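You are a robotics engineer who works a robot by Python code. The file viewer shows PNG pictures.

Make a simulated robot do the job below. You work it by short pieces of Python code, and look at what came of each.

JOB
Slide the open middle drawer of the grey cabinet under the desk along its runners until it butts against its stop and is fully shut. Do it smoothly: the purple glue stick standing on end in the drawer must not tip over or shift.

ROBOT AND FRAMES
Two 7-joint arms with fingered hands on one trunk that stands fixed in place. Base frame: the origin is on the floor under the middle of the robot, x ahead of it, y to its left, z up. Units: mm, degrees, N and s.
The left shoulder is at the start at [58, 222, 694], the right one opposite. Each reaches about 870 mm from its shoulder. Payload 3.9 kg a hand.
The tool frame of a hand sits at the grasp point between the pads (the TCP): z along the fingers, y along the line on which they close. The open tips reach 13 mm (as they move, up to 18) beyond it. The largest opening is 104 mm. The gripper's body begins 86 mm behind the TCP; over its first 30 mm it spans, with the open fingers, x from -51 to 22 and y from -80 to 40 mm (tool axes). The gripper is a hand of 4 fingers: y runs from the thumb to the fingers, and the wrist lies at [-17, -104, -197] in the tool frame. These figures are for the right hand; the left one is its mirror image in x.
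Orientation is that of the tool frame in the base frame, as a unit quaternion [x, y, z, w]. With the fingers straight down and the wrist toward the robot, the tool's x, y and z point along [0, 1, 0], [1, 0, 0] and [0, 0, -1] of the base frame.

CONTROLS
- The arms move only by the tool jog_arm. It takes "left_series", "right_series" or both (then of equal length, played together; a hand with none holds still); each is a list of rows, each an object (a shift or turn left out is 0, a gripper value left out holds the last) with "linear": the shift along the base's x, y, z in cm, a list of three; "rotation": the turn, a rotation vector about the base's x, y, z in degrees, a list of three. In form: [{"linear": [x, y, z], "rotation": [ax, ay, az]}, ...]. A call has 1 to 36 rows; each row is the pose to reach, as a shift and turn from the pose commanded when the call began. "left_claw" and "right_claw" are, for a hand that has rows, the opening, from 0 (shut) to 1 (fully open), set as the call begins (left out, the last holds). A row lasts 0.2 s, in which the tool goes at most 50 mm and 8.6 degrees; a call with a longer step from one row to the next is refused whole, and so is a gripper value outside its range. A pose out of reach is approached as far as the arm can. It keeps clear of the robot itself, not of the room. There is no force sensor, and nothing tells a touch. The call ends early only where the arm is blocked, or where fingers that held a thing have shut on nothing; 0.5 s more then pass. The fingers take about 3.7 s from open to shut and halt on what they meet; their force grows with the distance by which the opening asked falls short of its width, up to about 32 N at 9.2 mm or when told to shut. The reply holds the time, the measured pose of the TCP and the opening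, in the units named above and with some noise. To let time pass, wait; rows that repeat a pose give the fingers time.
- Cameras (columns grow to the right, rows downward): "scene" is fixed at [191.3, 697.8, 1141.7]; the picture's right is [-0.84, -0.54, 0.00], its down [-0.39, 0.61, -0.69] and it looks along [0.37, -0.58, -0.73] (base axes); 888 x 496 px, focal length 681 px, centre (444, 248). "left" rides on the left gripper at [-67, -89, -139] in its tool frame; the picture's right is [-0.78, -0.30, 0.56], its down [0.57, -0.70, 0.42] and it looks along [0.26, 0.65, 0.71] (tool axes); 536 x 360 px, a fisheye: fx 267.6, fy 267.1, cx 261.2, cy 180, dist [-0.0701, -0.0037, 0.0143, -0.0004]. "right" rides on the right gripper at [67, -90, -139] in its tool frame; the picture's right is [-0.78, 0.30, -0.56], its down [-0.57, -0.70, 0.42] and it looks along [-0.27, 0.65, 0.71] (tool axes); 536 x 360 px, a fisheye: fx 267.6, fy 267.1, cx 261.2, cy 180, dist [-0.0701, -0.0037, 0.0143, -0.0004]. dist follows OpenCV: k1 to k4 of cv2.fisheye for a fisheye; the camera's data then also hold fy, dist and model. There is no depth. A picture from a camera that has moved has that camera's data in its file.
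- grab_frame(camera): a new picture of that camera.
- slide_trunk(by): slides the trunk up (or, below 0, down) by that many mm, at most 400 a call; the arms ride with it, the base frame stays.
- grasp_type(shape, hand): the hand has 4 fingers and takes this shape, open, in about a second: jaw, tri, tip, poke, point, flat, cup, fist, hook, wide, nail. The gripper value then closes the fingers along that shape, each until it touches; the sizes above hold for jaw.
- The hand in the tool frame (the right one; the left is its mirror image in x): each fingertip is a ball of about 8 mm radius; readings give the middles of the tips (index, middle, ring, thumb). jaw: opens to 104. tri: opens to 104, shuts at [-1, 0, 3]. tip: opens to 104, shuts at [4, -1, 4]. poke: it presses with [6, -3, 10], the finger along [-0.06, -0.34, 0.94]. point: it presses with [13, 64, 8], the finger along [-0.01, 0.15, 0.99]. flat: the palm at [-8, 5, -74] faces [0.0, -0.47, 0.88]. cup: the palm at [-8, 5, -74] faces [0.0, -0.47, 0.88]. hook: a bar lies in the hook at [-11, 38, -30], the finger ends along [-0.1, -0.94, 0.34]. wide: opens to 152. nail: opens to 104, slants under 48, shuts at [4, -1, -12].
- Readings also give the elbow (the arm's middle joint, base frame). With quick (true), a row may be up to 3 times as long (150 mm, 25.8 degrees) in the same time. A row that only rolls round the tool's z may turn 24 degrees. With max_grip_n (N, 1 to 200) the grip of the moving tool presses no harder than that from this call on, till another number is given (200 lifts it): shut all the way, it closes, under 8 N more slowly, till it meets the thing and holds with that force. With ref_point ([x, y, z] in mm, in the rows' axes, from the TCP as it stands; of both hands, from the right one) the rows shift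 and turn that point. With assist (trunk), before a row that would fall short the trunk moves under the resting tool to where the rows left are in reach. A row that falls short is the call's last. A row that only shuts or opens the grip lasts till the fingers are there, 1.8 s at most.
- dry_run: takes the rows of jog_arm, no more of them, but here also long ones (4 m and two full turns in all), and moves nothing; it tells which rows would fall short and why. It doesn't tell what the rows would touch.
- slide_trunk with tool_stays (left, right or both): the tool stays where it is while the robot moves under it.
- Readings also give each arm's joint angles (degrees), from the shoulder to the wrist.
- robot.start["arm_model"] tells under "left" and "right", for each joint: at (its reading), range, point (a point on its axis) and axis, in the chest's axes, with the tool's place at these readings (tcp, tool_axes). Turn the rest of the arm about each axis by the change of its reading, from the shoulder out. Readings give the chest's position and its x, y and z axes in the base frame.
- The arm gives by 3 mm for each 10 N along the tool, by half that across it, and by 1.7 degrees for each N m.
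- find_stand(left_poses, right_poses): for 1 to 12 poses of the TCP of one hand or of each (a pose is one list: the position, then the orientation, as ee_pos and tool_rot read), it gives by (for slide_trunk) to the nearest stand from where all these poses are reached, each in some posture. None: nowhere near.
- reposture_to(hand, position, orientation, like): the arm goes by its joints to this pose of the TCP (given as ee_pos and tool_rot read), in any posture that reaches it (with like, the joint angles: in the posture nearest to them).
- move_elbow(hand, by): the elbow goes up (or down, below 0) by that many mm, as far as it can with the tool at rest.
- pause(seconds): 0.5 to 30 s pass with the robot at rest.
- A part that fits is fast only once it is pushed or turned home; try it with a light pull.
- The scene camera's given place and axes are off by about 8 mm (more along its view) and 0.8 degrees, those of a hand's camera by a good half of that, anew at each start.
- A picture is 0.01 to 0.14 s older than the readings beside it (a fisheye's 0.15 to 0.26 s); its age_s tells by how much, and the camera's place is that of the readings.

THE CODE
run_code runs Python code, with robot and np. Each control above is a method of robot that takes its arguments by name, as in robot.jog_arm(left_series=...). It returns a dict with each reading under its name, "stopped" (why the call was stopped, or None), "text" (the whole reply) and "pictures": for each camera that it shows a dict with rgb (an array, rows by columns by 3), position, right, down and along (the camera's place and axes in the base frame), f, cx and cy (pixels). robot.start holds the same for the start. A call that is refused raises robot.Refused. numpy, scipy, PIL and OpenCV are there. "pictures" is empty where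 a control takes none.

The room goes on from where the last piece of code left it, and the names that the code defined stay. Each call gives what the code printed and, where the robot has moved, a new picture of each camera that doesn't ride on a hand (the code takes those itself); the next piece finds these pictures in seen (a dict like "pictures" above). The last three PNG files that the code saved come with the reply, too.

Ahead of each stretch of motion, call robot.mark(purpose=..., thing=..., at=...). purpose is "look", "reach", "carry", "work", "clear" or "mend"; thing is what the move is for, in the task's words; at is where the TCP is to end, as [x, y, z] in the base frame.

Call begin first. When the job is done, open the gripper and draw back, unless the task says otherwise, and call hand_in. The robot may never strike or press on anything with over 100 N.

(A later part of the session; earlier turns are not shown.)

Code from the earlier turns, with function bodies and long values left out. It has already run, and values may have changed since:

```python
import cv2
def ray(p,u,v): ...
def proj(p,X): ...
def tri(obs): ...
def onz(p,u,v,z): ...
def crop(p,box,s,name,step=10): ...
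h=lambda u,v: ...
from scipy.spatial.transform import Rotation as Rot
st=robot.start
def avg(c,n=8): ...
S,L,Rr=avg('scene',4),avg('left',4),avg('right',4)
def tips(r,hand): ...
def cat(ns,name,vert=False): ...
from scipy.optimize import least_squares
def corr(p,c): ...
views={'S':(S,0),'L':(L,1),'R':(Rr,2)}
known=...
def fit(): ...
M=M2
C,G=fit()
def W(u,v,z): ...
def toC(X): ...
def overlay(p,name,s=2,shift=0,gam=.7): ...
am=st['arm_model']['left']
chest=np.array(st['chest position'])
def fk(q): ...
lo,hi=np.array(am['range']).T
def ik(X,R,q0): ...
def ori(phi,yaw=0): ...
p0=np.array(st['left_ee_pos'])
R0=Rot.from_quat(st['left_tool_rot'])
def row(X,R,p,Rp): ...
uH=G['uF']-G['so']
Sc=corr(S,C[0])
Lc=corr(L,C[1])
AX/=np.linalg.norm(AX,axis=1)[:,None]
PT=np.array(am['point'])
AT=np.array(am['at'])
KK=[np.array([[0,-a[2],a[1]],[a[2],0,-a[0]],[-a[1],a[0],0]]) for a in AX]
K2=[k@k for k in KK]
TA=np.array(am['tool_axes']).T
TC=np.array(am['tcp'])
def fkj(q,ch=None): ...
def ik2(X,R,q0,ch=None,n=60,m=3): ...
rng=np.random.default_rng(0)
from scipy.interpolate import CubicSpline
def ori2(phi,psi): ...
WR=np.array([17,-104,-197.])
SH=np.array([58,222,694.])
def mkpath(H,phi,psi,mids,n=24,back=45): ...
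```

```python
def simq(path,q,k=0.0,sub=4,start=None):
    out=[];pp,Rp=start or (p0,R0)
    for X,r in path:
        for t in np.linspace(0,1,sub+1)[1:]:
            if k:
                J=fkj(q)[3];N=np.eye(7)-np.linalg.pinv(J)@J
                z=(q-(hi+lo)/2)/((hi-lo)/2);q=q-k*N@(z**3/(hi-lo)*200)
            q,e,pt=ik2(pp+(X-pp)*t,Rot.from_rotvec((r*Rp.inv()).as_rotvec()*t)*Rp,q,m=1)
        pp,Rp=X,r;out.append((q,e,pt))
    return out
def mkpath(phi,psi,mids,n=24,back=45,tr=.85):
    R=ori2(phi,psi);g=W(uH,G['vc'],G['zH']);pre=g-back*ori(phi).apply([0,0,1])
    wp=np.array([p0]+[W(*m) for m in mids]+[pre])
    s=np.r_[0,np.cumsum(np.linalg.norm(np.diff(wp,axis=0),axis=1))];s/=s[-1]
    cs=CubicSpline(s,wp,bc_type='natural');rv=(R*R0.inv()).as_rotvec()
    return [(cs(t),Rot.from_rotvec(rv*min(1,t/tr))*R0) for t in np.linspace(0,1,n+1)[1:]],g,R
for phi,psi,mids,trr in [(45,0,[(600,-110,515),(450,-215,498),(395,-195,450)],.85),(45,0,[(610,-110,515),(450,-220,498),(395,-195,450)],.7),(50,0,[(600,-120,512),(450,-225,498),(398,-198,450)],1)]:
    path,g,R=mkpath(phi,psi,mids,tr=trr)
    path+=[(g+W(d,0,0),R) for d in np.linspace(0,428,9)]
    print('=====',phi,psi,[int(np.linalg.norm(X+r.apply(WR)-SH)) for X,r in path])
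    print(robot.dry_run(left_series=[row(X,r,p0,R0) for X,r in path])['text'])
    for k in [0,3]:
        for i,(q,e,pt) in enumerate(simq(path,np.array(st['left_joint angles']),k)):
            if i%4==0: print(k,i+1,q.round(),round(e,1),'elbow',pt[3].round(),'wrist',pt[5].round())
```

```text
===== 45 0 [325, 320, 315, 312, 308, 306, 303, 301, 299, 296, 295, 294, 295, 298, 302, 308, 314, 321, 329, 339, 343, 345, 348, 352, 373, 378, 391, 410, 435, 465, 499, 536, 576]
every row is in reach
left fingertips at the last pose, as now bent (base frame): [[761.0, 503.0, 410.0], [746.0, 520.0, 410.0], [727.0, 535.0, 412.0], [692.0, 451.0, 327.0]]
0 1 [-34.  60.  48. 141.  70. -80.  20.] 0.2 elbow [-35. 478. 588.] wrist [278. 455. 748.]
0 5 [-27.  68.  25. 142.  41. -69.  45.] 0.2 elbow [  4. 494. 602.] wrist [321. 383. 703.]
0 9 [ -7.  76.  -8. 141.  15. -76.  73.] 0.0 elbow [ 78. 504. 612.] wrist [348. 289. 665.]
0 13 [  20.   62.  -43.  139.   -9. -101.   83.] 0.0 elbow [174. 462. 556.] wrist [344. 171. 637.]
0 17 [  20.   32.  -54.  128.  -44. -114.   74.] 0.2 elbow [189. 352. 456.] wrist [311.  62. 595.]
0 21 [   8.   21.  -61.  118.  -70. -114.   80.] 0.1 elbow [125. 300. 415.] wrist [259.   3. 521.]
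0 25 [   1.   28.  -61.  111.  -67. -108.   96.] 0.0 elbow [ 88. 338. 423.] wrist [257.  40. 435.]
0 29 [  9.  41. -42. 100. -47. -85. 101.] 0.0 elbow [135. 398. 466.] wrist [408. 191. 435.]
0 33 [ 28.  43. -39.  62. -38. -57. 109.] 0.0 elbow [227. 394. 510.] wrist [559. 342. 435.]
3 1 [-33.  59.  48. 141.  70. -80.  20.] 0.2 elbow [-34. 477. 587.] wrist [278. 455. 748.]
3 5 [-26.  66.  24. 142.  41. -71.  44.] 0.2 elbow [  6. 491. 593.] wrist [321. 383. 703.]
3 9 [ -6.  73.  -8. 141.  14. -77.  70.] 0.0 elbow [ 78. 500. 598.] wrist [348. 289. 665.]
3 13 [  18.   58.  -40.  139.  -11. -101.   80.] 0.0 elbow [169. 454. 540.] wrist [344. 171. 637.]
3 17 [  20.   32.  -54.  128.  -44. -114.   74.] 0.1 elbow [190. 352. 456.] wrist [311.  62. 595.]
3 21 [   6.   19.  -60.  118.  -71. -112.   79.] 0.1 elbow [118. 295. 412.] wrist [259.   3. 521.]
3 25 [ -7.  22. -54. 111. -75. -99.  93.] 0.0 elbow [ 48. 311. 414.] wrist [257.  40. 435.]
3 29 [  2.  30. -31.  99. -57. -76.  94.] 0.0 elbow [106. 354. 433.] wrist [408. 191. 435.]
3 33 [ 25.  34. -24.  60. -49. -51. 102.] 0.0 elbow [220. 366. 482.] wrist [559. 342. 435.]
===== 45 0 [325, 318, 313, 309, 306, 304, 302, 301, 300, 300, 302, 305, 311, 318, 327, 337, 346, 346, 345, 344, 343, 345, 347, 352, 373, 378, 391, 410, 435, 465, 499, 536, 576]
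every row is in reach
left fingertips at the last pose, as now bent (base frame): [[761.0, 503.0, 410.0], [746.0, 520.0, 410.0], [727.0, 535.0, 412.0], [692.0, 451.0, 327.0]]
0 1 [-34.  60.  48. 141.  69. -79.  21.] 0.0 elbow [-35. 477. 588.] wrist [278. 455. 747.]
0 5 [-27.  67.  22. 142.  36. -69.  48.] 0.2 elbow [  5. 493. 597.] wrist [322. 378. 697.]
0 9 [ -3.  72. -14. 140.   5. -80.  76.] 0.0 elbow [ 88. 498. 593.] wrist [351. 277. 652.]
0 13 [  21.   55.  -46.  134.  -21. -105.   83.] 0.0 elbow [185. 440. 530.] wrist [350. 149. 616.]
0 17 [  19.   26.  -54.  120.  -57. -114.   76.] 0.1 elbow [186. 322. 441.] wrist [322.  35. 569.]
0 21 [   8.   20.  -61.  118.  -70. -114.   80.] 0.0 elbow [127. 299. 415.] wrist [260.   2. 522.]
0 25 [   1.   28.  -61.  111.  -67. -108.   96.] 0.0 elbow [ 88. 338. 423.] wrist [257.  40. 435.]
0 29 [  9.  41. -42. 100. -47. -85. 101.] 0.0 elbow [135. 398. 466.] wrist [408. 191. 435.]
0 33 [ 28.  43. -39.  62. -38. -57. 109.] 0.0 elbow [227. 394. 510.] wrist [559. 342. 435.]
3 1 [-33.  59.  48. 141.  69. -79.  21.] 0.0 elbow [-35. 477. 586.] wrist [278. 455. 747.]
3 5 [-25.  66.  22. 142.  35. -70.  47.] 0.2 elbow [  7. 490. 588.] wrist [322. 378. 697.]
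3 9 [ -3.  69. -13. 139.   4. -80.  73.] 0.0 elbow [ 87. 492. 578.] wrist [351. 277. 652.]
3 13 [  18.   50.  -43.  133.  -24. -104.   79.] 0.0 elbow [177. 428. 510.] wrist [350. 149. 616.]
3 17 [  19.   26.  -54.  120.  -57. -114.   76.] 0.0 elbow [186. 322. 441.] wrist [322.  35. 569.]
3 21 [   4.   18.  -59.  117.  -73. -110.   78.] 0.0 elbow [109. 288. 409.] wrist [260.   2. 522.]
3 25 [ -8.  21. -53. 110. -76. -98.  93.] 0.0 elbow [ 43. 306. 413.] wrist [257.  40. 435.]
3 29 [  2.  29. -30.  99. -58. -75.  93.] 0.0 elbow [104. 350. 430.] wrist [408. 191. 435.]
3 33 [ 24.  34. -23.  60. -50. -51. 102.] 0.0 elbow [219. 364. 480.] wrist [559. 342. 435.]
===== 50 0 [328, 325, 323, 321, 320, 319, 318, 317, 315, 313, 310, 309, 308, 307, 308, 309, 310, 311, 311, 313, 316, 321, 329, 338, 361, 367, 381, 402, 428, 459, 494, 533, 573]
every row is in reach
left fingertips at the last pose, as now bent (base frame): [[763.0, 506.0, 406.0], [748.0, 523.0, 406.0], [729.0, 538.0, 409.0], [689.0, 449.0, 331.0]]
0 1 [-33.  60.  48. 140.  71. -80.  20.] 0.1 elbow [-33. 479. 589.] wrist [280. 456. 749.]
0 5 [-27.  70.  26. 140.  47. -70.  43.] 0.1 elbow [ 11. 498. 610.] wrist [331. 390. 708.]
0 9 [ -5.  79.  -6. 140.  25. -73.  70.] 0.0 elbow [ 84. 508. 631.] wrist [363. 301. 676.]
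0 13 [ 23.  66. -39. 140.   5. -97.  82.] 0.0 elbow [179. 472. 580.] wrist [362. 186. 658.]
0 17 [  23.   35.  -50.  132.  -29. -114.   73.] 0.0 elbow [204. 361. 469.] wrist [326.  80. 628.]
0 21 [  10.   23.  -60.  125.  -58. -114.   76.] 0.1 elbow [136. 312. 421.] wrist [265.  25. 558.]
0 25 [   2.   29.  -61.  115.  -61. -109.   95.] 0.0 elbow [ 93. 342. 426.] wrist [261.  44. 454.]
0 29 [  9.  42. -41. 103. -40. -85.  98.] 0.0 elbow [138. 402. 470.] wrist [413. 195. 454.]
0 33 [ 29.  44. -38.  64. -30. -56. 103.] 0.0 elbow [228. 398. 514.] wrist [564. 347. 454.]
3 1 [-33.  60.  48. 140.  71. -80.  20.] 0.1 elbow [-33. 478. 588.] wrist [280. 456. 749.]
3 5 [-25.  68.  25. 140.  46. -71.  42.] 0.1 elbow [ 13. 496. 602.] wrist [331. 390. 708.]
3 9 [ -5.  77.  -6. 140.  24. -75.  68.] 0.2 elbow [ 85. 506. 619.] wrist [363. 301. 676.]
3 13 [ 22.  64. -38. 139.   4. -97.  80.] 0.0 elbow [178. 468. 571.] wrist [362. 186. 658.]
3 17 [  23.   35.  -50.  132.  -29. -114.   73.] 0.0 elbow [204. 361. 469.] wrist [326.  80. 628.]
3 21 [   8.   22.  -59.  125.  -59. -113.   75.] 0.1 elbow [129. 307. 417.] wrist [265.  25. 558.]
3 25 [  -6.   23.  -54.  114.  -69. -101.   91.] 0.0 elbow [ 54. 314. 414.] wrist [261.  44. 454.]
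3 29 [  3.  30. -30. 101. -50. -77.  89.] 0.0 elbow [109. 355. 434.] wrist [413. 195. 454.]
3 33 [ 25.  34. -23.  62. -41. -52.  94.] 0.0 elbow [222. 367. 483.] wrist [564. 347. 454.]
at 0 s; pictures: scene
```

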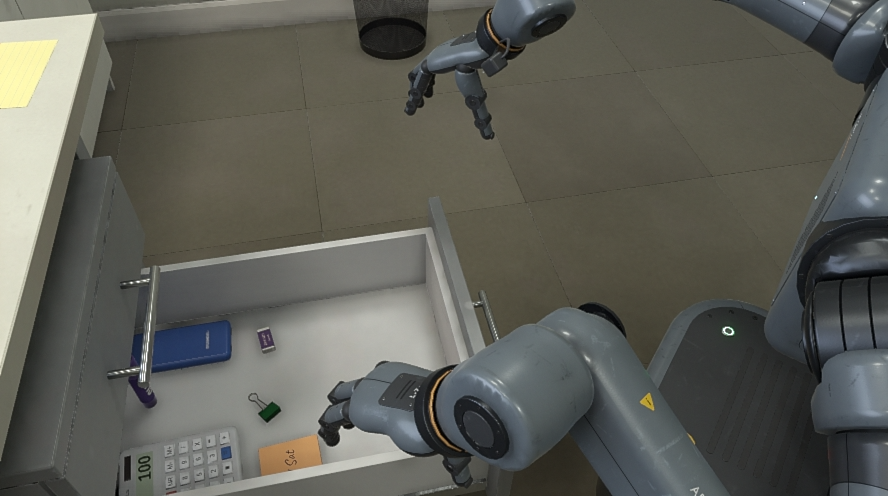

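```python
def mkpath(phi,psi,mids,n=28,back=42,tr=.9):
    R=ori2(phi,psi);g=W(uH,G['vc'],G['zH']);pre=g-back*ori(phi).apply([0,0,1])
    wp=np.array([p0]+[W(*m) for m in mids]+[pre])
    s=np.r_[0,np.cumsum(np.linalg.norm(np.diff(wp,axis=0),axis=1))];s/=s[-1]
    cs=CubicSpline(s,wp,bc_type='natural');rv=(R*R0.inv()).as_rotvec()
    v=np.minimum(1,np.minimum((np.arange(n)+.7)/4,(n-np.arange(n)-.3)/7));T=np.cumsum(v)/v.sum()
    return [(cs(t),Rot.from_rotvec(rv*min(1,t/tr))*R0) for t in T],g,R
path,g,RG=mkpath(45,-8,[(602,-110,518),(455,-215,503),(397,-195,452)],tr=.8)
full=path+[(g+W(d,0,-4),RG) for d in np.linspace(0,432,8)]
print(robot.dry_run(left_series=[row(X,r,p0,R0) for X,r in full])['text'])
def dbox(X):
    c=toC(X);a=np.array([G['uF'],G['vc']-G['w'],G['zB']]);b=np.array([900,G['vc']+G['w'],G['zT']])
    return np.linalg.norm(c-np.clip(c,a,b))
def clear(pt): return min(dbox(pt[i]*(1-t)+pt[i+1]*t) for i in (2,3,4) for t in np.linspace(0,1,6))
for i,((X,r),(q,e,pt)) in enumerate(zip(full,simq(full,np.array(st['left_joint angles']),2))):
    worst=clear(pt)
    for sg in (1,-1):
        qq=q.copy();prev=None
        for k in range(15):
            nv=np.linalg.svd(fkj(qq)[3])[2][-1]
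            nv=nv*sg if prev is None else nv*np.sign(nv@prev);prev=nv
            qq,ee,pp=ik2(X,r,qq+4*nv,m=0)
            if ee>1 or (qq>hi).any() or (qq<lo).any():break
            worst=min(worst,clear(pp))
    print(i+1,toC(X).round(),q.round(),round(e,1),'clear',int(clear(pt)),int(worst),'tips',int(dbox(X+r.apply([0,-24,2]))),int(dbox(X+r.apply([0,24,4]))))
```

```text
every row is in reach
left fingertips at the last pose, as now bent (base frame): [[763.0, 505.0, 407.0], [750.0, 524.0, 405.0], [732.0, 540.0, 405.0], [695.0, 454.0, 323.0]]
1 [585.  55. 562.] [-34.  58.  52. 140.  75. -83.  16.] 0.0 clear 300 181 tips 109 102
2 [589.  46. 559.] [-33.  59.  50. 140.  72. -81.  18.] 0.0 clear 294 175 tips 103 99
3 [593.  32. 554.] [-33.  59.  47. 141.  68. -79.  22.] 0.1 clear 283 168 tips 95 95
4 [599.  12. 547.] [-32.  61.  41. 142.  61. -75.  27.] 0.2 clear 268 158 tips 86 89
5 [605.  -9. 540.] [-30.  62.  35. 142.  54. -72.  33.] 0.2 clear 251 149 tips 78 83
6 [609. -30. 534.] [-28.  64.  29. 142.  46. -70.  39.] 0.2 clear 235 140 tips 71 78
7 [611. -51. 528.] [-25.  65.  22. 142.  38. -69.  46.] 0.2 clear 219 129 tips 64 73
8 [611. -71. 523.] [-21.  66.  14. 142.  29. -69.  53.] 0.2 clear 204 119 tips 59 70
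9 [608. -91. 520.] [-17.  67.   6. 141.  21. -70.  60.] 0.2 clear 191 112 tips 54 67
10 [ 602. -111.  518.] [-12.  68.  -2. 141.  14. -73.  66.] 0.2 clear 177 109 tips 51 66
11 [ 591. -130.  517.] [ -5.  67. -11. 141.   7. -77.  71.] 0.0 clear 163 109 tips 50 67
12 [ 578. -149.  517.] [  1.  65. -19. 141.  -0. -82.  75.] 0.0 clear 150 109 tips 49 68
13 [ 562. -166.  518.] [  7.  62. -28. 141.  -7. -88.  78.] 0.0 clear 131 108 tips 49 69
14 [ 544. -181.  518.] [ 11.  57. -35. 140. -15. -94.  80.] 0.0 clear 114 103 tips 48 71
15 [ 525. -194.  518.] [ 15.  52. -42. 138. -22. -99.  81.] 0.0 clear 95 94 tips 47 71
16 [ 504. -204.  516.] [  18.   47.  -47.  136.  -29. -104.   82.] 0.0 clear 87 86 tips 44 70
17 [ 483. -211.  512.] [  19.   42.  -52.  134.  -37. -108.   82.] 0.2 clear 89 82 tips 39 67
18 [ 462. -215.  506.] [  19.   38.  -56.  131.  -44. -111.   83.] 0.2 clear 96 80 tips 36 62
19 [ 441. -214.  496.] [  18.   34.  -60.  128.  -52. -113.   84.] 0.2 clear 109 99 tips 42 54
20 [ 423. -210.  484.] [  15.   30.  -63.  125.  -59. -114.   86.] 0.0 clear 127 122 tips 54 46
21 [ 408. -203.  469.] [  12.   29.  -64.  124.  -63. -113.   87.] 0.1 clear 146 138 tips 68 43
22 [ 398. -196.  453.] [   8.   29.  -65.  123.  -66. -112.   89.] 0.0 clear 165 150 tips 78 45
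23 [ 393. -188.  438.] [   5.   29.  -65.  122.  -68. -110.   91.] 0.0 clear 180 156 tips 83 47
24 [ 392. -182.  425.] [   2.   29.  -65.  121.  -70. -108.   93.] 0.0 clear 192 159 tips 84 49
25 [ 392. -177.  415.] [  -1.   29.  -64.  120.  -71. -106.   94.] 0.0 clear 202 161 tips 84 49
26 [ 392. -174.  407.] [  -3.   29.  -63.  120.  -72. -104.   95.] 0.0 clear 209 162 tips 84 48
27 [ 393. -171.  402.] [  -4.   29.  -62.  119.  -73. -103.   96.] 0.0 clear 216 162 tips 83 48
28 [ 393. -170.  400.] [  -6.   28.  -61.  119.  -74. -102.   96.] 0.0 clear 221 162 tips 83 48
29 [ 422. -170.  366.] [ -6.  30. -58. 114. -71. -97. 102.] 0.0 clear 210 132 tips 53 18
30 [ 484. -170.  366.] [ -5.  34. -50. 113. -65. -90. 103.] 0.0 clear 169 81 tips 0 0
31 [ 546. -170.  366.] [ -3.  37. -44. 110. -59. -84. 104.] 0.0 clear 124 57 tips 0 0
32 [ 608. -170.  366.] [  0.  39. -38. 105. -54. -77. 105.] 0.0 clear 63 31 tips 0 0
33 [ 669. -170.  366.] [  4.  41. -34.  98. -50. -70. 106.] 0.0 clear 1 0 tips 0 0
34 [ 731. -170.  366.] [  9.  42. -32.  88. -47. -63. 108.] 0.0 clear 0 0 tips 0 0
35 [ 793. -170.  366.] [ 16.  43. -31.  77. -45. -55. 110.] 0.0 clear 0 0 tips 0 0
36 [ 854. -170.  366.] [ 24.  42. -31.  61. -46. -46. 115.] 0.0 clear 0 0 tips 0 0
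at 0 s; pictures: scene
```

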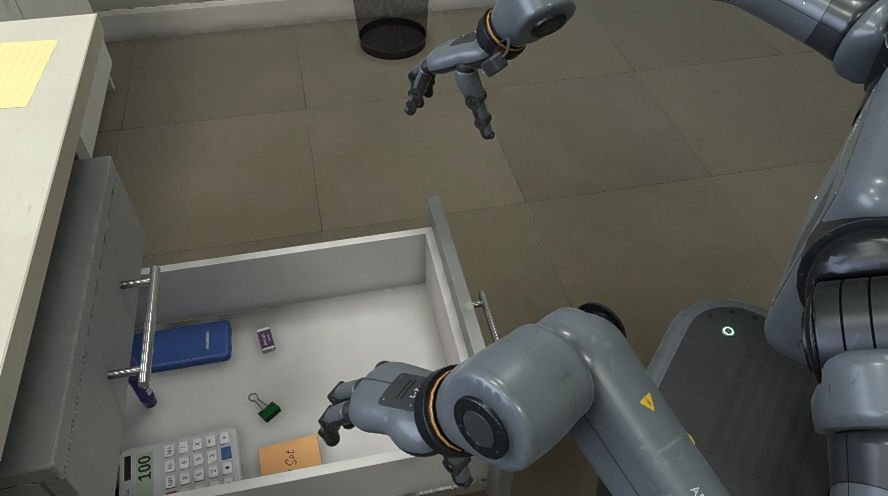

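```python
def links(q,ch=None):
    p,r,pt,J=fkj(q,ch);ax=J[3:].T/300
    f2=pt[2]+ax[2]*((pt[3]-pt[2])@ax[2]);f4=pt[4]+ax[4]*((pt[3]-pt[4])@ax[4])
    return [pt[2],f2,pt[3],f4,pt[5]]
Rc=Rot.from_euler('z',-G['th'],degrees=True).as_matrix()
BA=np.array([G['uF'],G['vc']-G['w'],G['zB']]);BB=np.array([900,G['vc']+G['w'],G['zT']])
def clear2(q,ch=None):
    l=links(q,ch);X=np.vstack([np.linspace(l[i],l[i+1],12) for i in range(4)])@Rc.T
    return np.linalg.norm(X-np.clip(X,BA,BB),axis=1).min()
l=links(np.array(st['left_joint angles']));print(np.round(l),[proj(Sc,x).round() for x in l])
def oriY(phi,yaw,psi): return ori(phi,yaw)*Rot.from_euler('y',psi,degrees=True)
def mk3(mids,n=28,back=42,phi=45,psi=-8):
    g=W(uH,G['vc'],G['zH']);pre=toC(g-back*ori(phi).apply([0,0,1]))
    wp=np.array([list(toC(p0))+[90,-G['th'],0]]+mids+[list(pre)+[phi,0,psi]])
    s=np.r_[0,np.cumsum(np.linalg.norm(np.diff(wp[:,:3],axis=0),axis=1))];s/=s[-1]
    cs=CubicSpline(s,wp,bc_type='natural')
    v=np.minimum(1,np.minimum((np.arange(n)+.7)/4,(n-np.arange(n)-.3)/7));T=np.cumsum(v)/v.sum()
    return [(W(*cs(t)[:3]),oriY(*cs(t)[3:])) for t in T]
def report(path):
    cl=[];wo=[];qs=[]
    for (X,r),(q,e,pt) in zip(path,simq(path,np.array(st['left_joint angles']),1)):
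        worst=clear2(q)
        for sg in (1,-1):
            qq=q.copy();prev=None
            for k in range(15):
                nv=np.linalg.svd(fkj(qq)[3])[2][-1]
                nv=nv*sg if prev is None else nv*np.sign(nv@prev);prev=nv
                qq,ee,pp=ik2(X,r,qq+4*nv,m=0)
                if ee>1 or (qq>hi).any() or (qq<lo).any():break
                worst=min(worst,clear2(qq))
        cl.append(int(clear2(q)));wo.append(int(worst));qs.append(np.r_[q,e])
    qs=np.array(qs);print('clear',min(cl),'worst',min(wo),'q4max',qs[:,3].max().round(1),'q6min',qs[:,5].min().round(),'err',qs[:,7].max().round(1),'end',qs[-1].round())
report(path)
cands=[[[602,-110,518,62,-27,-3],[455,-215,503,45,-12,-8],[397,-195,452,45,-4,-8]],
[[590,-120,512,60,-33,-3],[455,-235,503,42,-20,-8],[395,-205,452,43,-8,-8]],
[[590,-110,512,55,-25,-3],[455,-205,503,35,-10,-8],[395,-190,452,40,-4,-8]],
[[590,-110,512,52,-28,-3],[455,-205,503,30,-14,-8],[395,-190,452,36,-6,-8]],
[[585,-110,512,52,-30,-3],[455,-215,503,32,-18,-10],[395,-195,452,37,-8,-10]],
]
for m in cands:
    pa=mk3(m);report(pa);print(robot.dry_run(left_series=[row(X,r,p0,R0) for X,r in pa+full[28:]])['text'].split('\n')[0])
```

```text
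[[ 22. 294. 659.]
 [-64. 458. 577.]
 [-41. 474. 586.]
 [-31. 502. 584.]
 [266. 473. 759.]] [array([894., 450.]), array([933., 762.]), array([897., 762.]), array([873., 797.]), array([515., 400.])]
clear 79 worst 71 q4max 142.0 q6min -114.0 err 0.2 end [  -1.   31.  -65.  119.  -70. -107.   98.    0.]
clear 121 worst 81 q4max 143.0 q6min -102.0 err 0.2 end [  -8.   27.  -60.  119.  -76. -100.   95.    0.]
every row is in reach
clear 120 worst 73 q4max 143.0 q6min -99.0 err 0.2 end [ -9.  26. -59. 119. -77. -98.  95.   0.]
every row is in reach
clear 110 worst 79 q4max 143.0 q6min -107.0 err 2.9 end [  -3.   30.  -63.  119.  -72. -104.   97.    0.]
every row is in reach
clear 126 worst 82 q4max 143.0 q6min -96.0 err 3.4 end [-12.  24. -56. 118. -79. -95.  94.   0.]
every row is in reach
clear 127 worst 83 q4max 143.0 q6min -95.0 err 6.7 end [-13.  23. -56. 118. -80. -94.  94.   0.]
every row is in reach
at 0 s; pictures: scene
```

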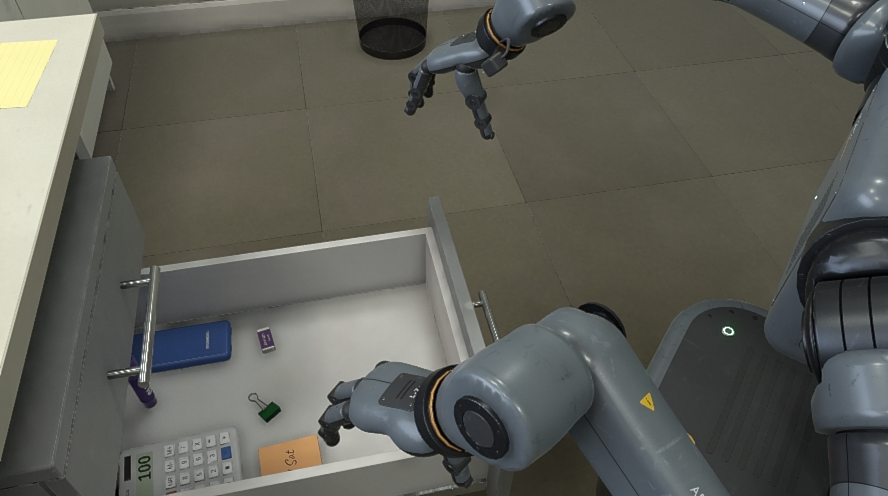

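```python
pa=mk3(cands[0])
print([int(min(dbox(X+r.apply([0,-26,2])),dbox(X+r.apply([35,26,4])))) for X,r in pa])
robot.mark(purpose='reach',thing='handle of the open middle drawer',at=[float(a) for a in pa[-1][0]])
r=robot.jog_arm(left_series=[row(X,q,p0,R0) for X,q in pa],left_claw=0.31)
print(r['text']);cmd=pa[-1][0].copy()
print(toC(r['left_ee_pos']),toC(cmd),np.degrees((Rot.from_quat(r['left_tool_rot'])*RG.inv()).as_rotvec()))
r1=r;S1,L1,R1=avg('scene',3),avg('left',4),avg('right',3)
overlay(corr(S1,C[0]),'a.png');overlay(corr(L1,C[1]),'b.png',3);overlay(corr(R1,C[2]),'c.png')
```

```text
[105, 101, 94, 85, 77, 69, 62, 56, 51, 48, 46, 45, 45, 44, 43, 40, 36, 34, 41, 41, 36, 37, 41, 43, 43, 43, 43, 43]
clock: 6.1
left_ee_pos: [396.8, 156.5, 400.9]
left_tool_rot: [0.377, 0.841, 0.329, 0.206]
left_gripper_width: 32.4
left_shape: jaw
left_fingertips: [[-9.4, 23.8, 3.7], [11.9, 24.0, 3.6], [32.7, 24.2, -0.2], [0.0, -25.0, 2.5]]
left_joint angles: [-9.6, 25.9, -58.4, 118.8, -77.4, -97.6, 95.0]
left_elbow: [34.9, 325.5, 421.7]
right_ee_pos: [597.8, 27.0, 576.5]
right_tool_rot: [0.707, 0.707, 0.0, 0.0]
right_gripper_width: 103.7
right_shape: jaw
right_fingertips: [[12.1, 59.0, 3.5], [-12.0, 59.8, 3.9], [-35.1, 58.3, 0.2], [-0.4, -60.1, 0.9]]
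right_joint angles: [86.6, 41.1, -61.3, 87.6, -119.6, 84.8, -117.5]
right_elbow: [365.1, -308.9, 734.4]
left joints allow a turn about the tool's z of: [80.0, -60.0]
trunk travel left (down, up): [-144.0, 796.0]
chest position: [0.0, 1.3, 690.2]
chest axes: [[1.0, 0.0, -0.0001], [0.0, 1.0, 0.0], [0.0001, 0.0, 1.0]]
[ 391.28 -169.82  400.9 ] [ 392.67 -170.35  399.92] [ 0.08 -0.1   0.05]
at 6 s; pictures: scene, a.png, b.png, c.png
```

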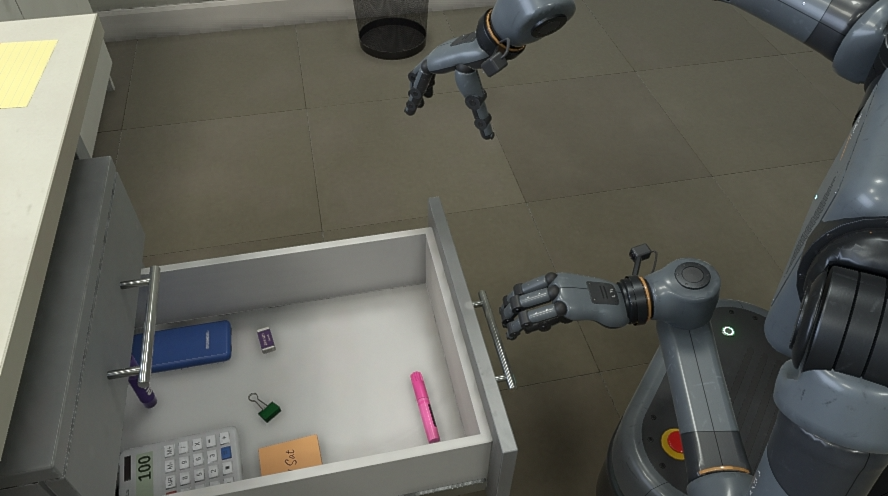

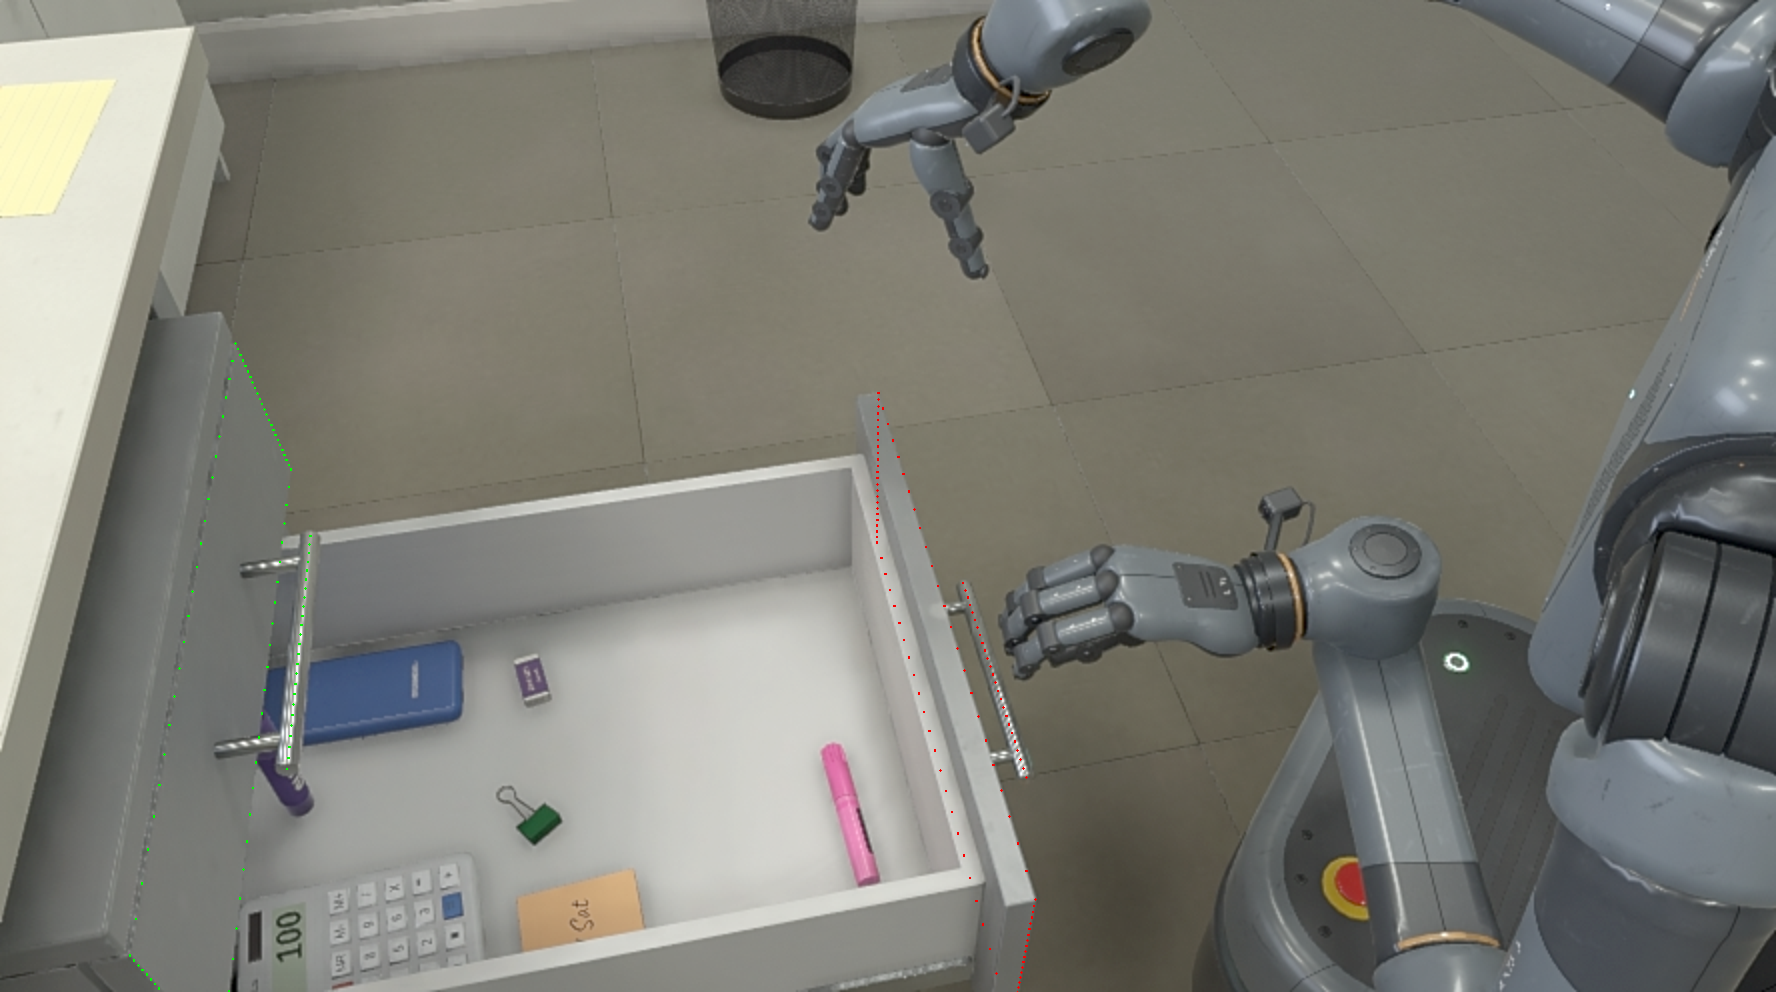

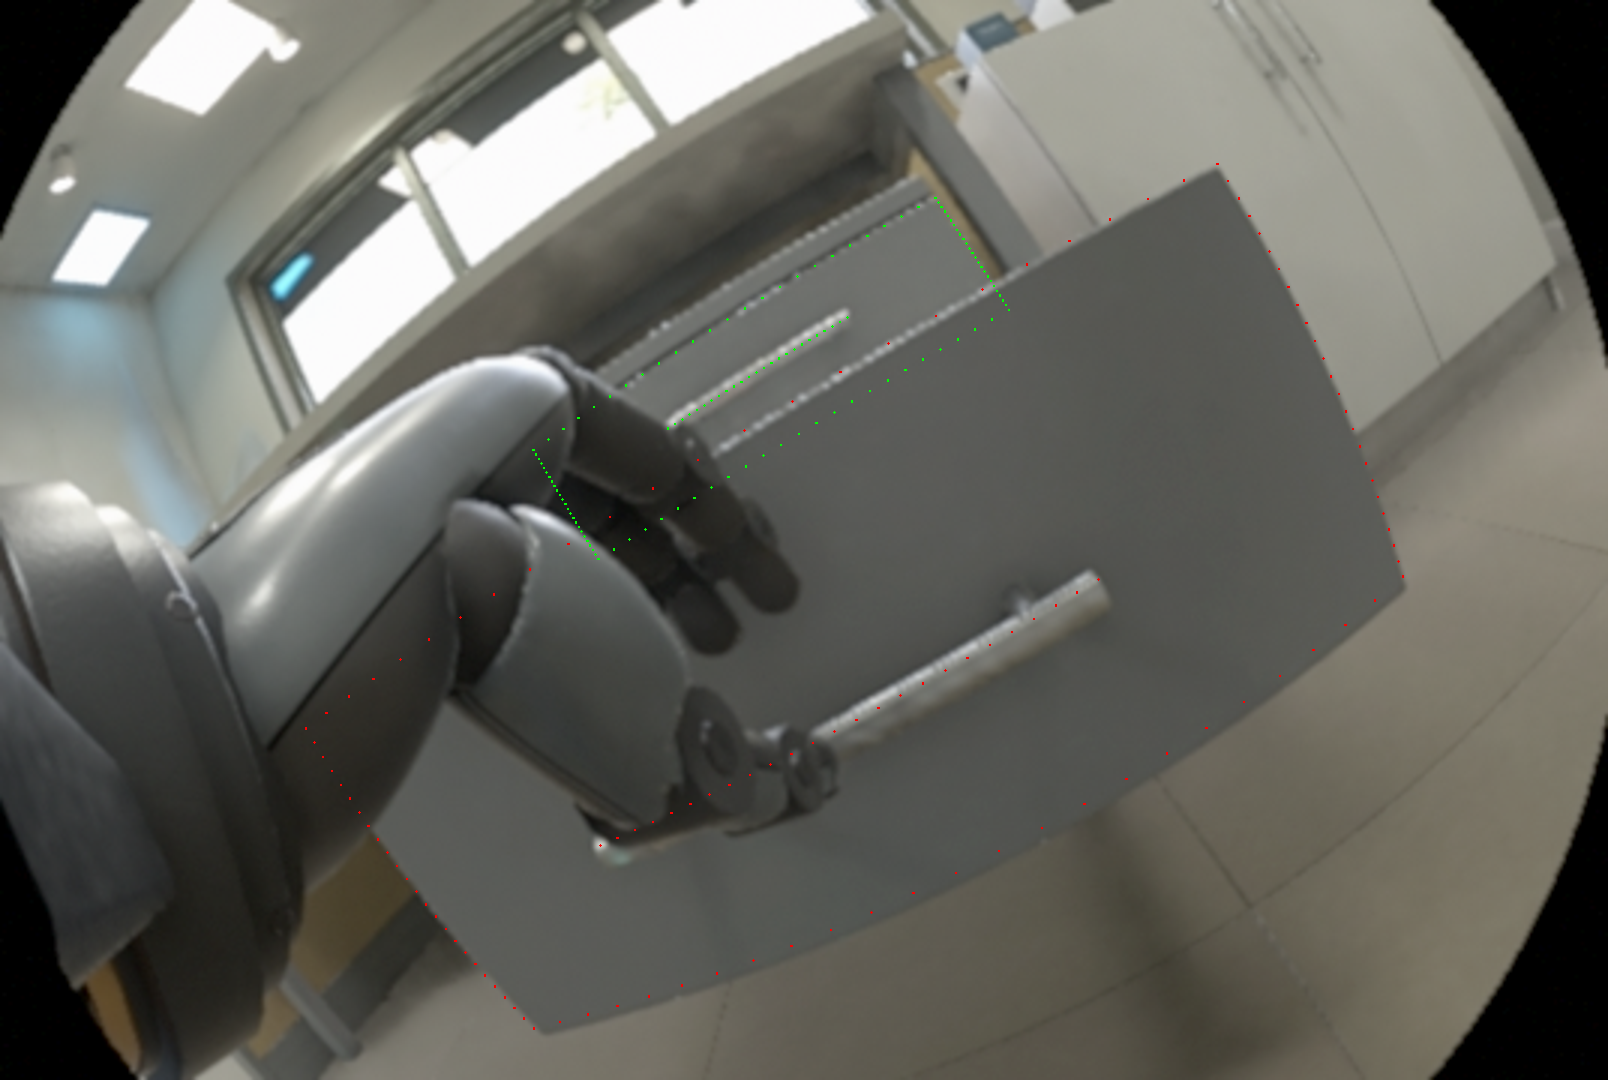

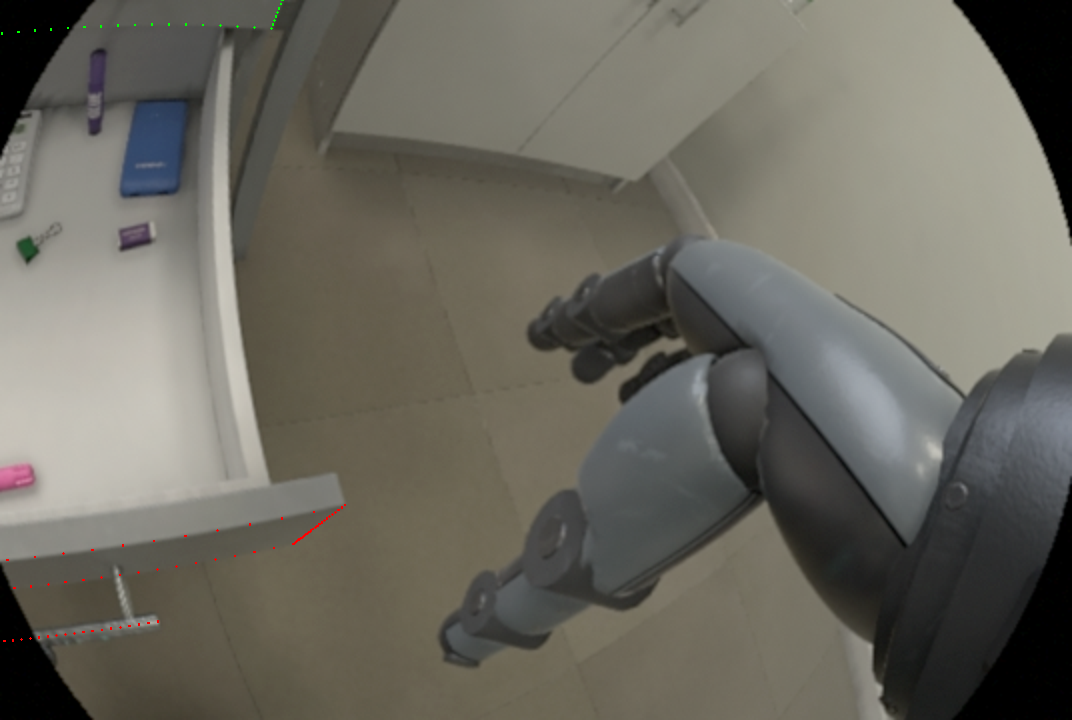

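```python
views['L1']=(L1,1)
t3=lambda u,v:(u/3-.5,v/3-.5)
M+=[('uF,vc-w,zT',[('L1',*t3(1218,166))]),('uF,vc-w,zB',[('L1',*t3(1407,587))]),('uF,vc+w,zB',[('L1',*t3(542,1036))]),
('uF-so,vc-hl,zH',[('L1',*t3(1100,589))]),('uF-so,vc+hl,zH',[('S',*h(1023,777))]),('uF,vc+w,zT',[('S',*h(1035,899))]),('uF+t,vc+w,zT',[('S',*h(1005,904))]),
('uF,vc-hp,zH',[('L1',*t3(1018,602))]),('uF+D-so,vc-hl,zH2',[('L1',*t3(850,316))]),('uF+D,vc-w,zT2',[('L1',*t3(935,197))])]
tl1=tips(r1,'left');known+=[('L1',tl1[0],*t3(772,587)),('L1',tl1[1],*t3(714,629))]
import io,contextlib
buf=io.StringIO()
with contextlib.redirect_stdout(buf): C,G=fit()
print('\n'.join(l for l in buf.getvalue().split('\n') if 'L1' in l));print(C);print({k:round(float(v),1) for k,v in G.items()})
uH=G['uF']-G['so'];print(W(uH,G['vc'],G['zH']),g)
overlay(corr(L1,C[1]),'b.png',3)
```

```text
k L1 [-0.4  0.1]
k L1 [-2.4  1. ]
uF,vc-w,zT L1 [ 0.4 -0.1]
uF,vc-w,zB L1 [-0.2 -0. ]
uF,vc+w,zB L1 [ 0.3 -0.2]
uF-so,vc-hl,zH L1 [ 0.7 -0.1]
uF,vc-hp,zH L1 [-0.6 -2.1]
uF+D-so,vc-hl,zH2 L1 [-0.6  0.4]
uF+D,vc-w,zT2 L1 [0.3 0. ]
[[  9.06  -4.18  -3.29  -0.3    0.5   -0.43]
 [  3.22   0.55 -11.71  -0.58   0.38   0.06]
 [ -0.85  -1.98   5.23  -0.01  -0.63   0.49]]
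{'th': 45.0, 'uF': 460.5, 't': 17.2, 'vc': -170.8, 'w': 208.2, 'zT': 454.9, 'zB': 281.0, 'so': 38.3, 'hl': 83.8, 'hp': 64.0, 'zH': 367.6, 'D': 420.8, 'bw': 178.1, 'zb': 423.7, 'bt': 12.6, 'zf': 311.7, 'e1': 868.8, 'e2': 889.5, 'e3': 697.6, 'e4': 806.4, 'e5': 608.7, 'e6': 631.8, 'zT2': 573.9, 'zH2': 516.4}
[419.32 177.77 367.56] [419.16 178.1  370.22]
at 6 s; pictures: b.png
```

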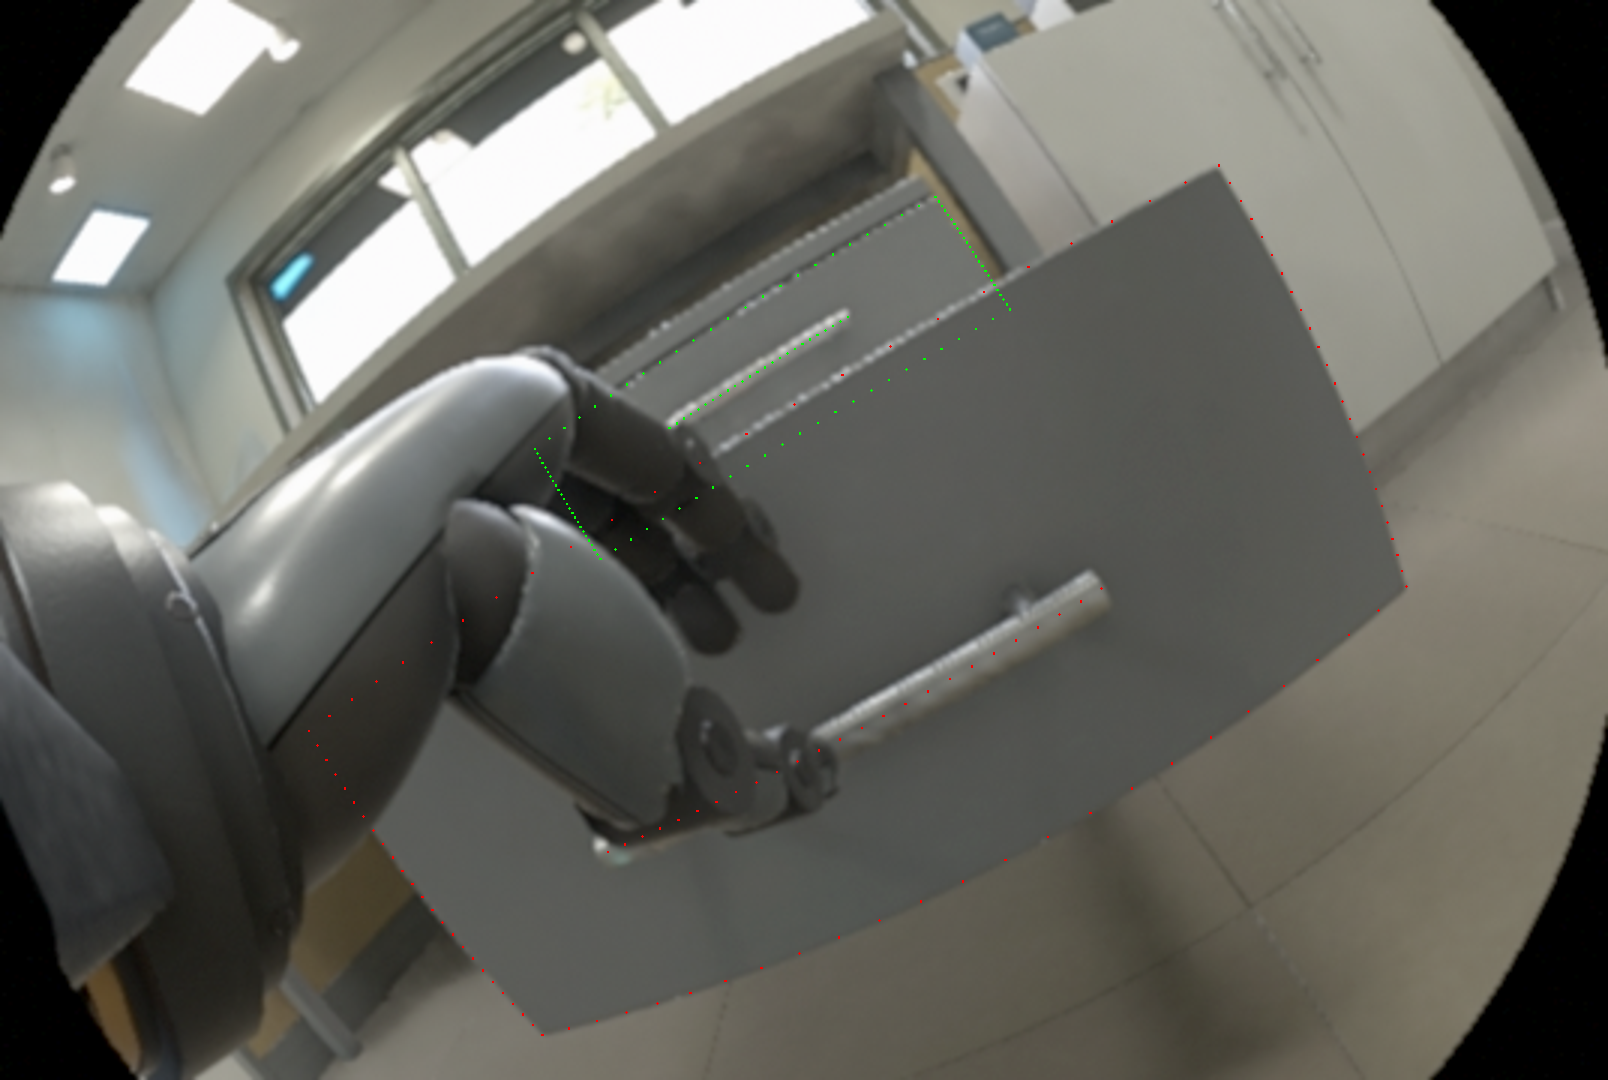

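```python
def read(n=5):
    rs=[robot.grab_frame(camera='scene') for i in range(n)]
    return rs
def lin(D,T): return [{'linear':[float(a) for a in np.array(D)*t/10]} for t in T]
bar=W(uH,G['vc'],G['zH']);tg=bar+5*ori(45).apply([0,0,1])
now=np.array(r1['left_ee_pos'])
T=[.06,.2,.38,.56,.72,.84,.93,.98,1]
rows=lin(tg-now,T)
print(robot.dry_run(left_series=rows+[{'linear':list((tg-now+W(d,0,0))/10)} for d in (100,200,300,428)])['text'])
robot.mark(purpose='reach',thing='handle of the open middle drawer',at=[float(a) for a in tg])
r=robot.jog_arm(left_series=rows);print(r['stopped'],toC(r['left_ee_pos']),toC(tg),r['left_fingertips'],r['left_joint angles'])
r2=r;S2,L2,R2=avg('scene',2),avg('left',2),avg('right',2)
crop(S2,(420,240,620,420),5,'a.png',20);overlay(corr(L2,C[1]),'b.png',3)
```

```text
every row is in reach
left fingertips at the last pose, as now bent (base frame): [[746.0, 490.0, 378.0], [732.0, 505.0, 377.0], [717.0, 520.0, 377.0], [715.0, 472.0, 343.0]]
None [ 426.88 -172.17  364.4 ] [ 425.74 -170.79  364.02] [[-9.4, 23.8, 3.7], [11.9, 24.0, 3.6], [32.7, 24.2, -0.2], [0.0, -25.0, 2.5]] [-9.2, 28.2, -54.5, 113.0, -73.5, -93.0, 101.5]
at 8 s; pictures: scene, a.png, b.png
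```

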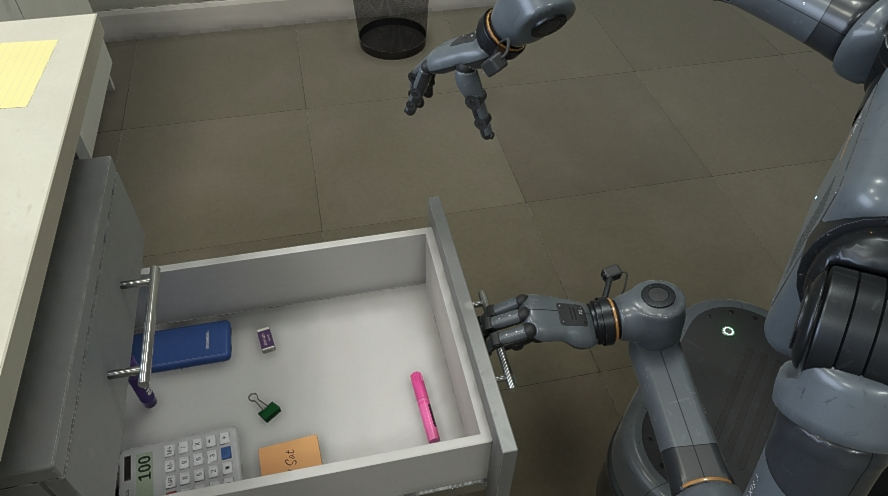

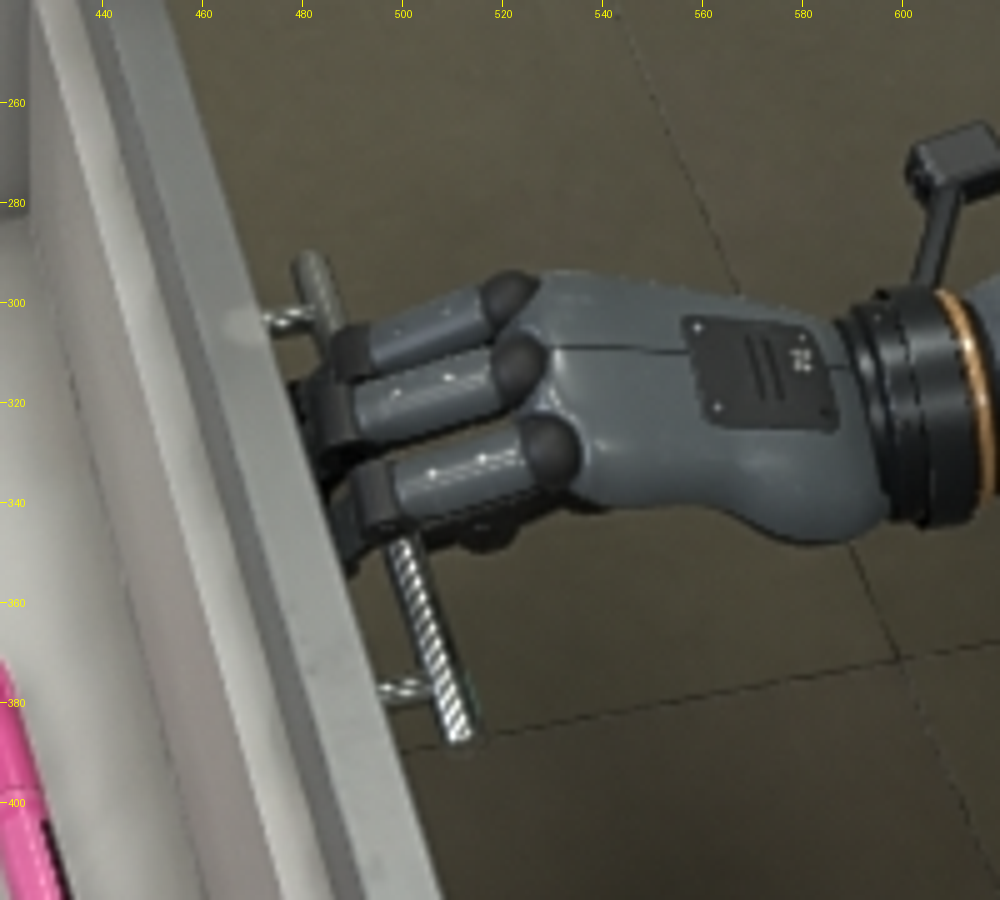

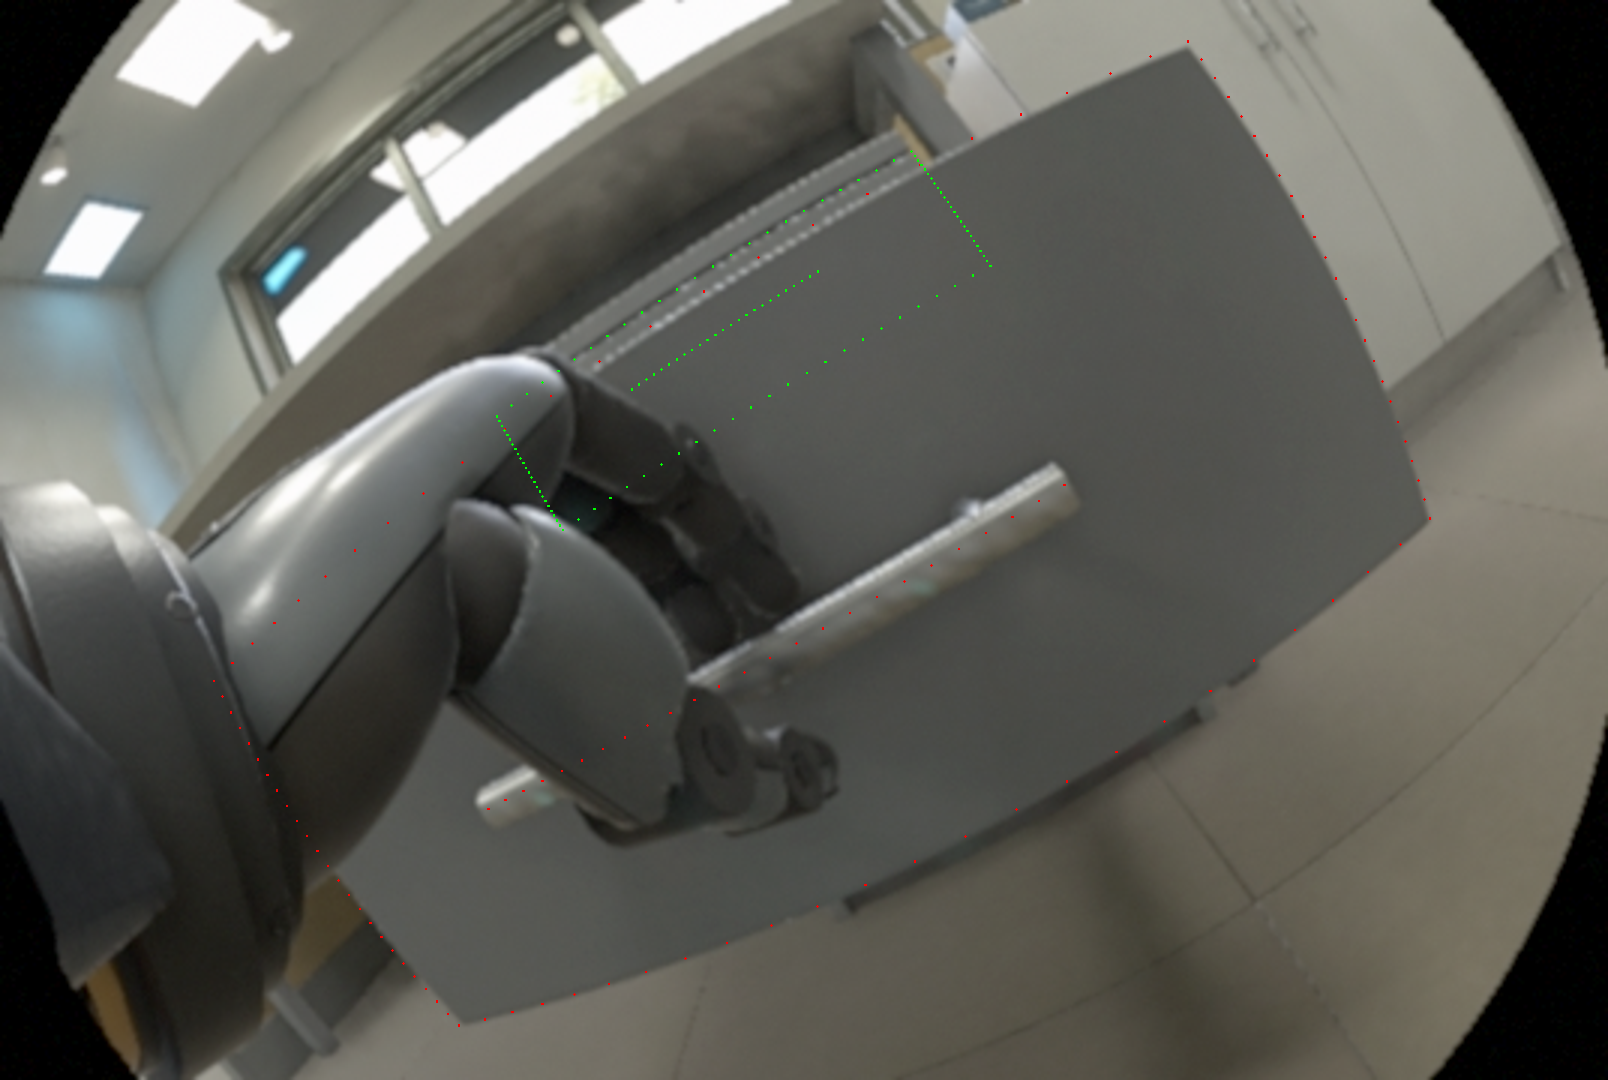

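```python
r=robot.jog_arm(left_series=[{'linear':[0,0,0]}],left_claw=0.0,max_grip_n=15)
print(r['text']);print(toC(r['left_ee_pos']),np.degrees((Rot.from_quat(r['left_tool_rot'])*RG.inv()).as_rotvec()))
r3=r;S3,L3,R3=avg('scene',2),avg('left',2),avg('right',2)
overlay(corr(L3,C[1]),'b.png',3);overlay(corr(R3,C[2]),'c.png',2)
```

```text
clock: 10.8
left_ee_pos: [424.0, 180.3, 361.8]
left_tool_rot: [0.378, 0.841, 0.328, 0.206]
left_gripper_width: 0.3
left_shape: jaw
left_fingertips: [[-7.1, 6.2, 3.9], [11.4, 5.2, 1.5], [29.3, 2.8, 0.0], [0.3, -8.6, 3.1]]
left_joint angles: [-9.3, 28.3, -54.5, 113.0, -73.5, -92.9, 101.7]
left_elbow: [37.4, 338.1, 425.6]
right_ee_pos: [597.6, 25.5, 575.4]
right_tool_rot: [0.707, 0.707, -0.001, 0.0]
right_gripper_width: 103.7
right_shape: jaw
right_fingertips: [[12.1, 59.0, 3.5], [-12.0, 59.8, 3.9], [-35.1, 58.3, 0.2], [-0.4, -60.1, 0.9]]
right_joint angles: [86.6, 41.1, -61.3, 87.6, -119.5, 84.8, -117.5]
right_elbow: [365.1, -308.9, 734.4]
left joints allow a turn about the tool's z of: [110.0, -70.0]
trunk travel left (down, up): [-144.0, 796.0]
chest position: [0.5, 1.5, 690.2]
chest axes: [[1.0, -0.0002, -0.001], [0.0002, 1.0, -0.0003], [0.001, 0.0003, 1.0]]
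[ 427.31 -172.32  361.8 ] [ 0.01 -0.02 -0.07]
at 11 s; pictures: scene, b.png, c.png
```

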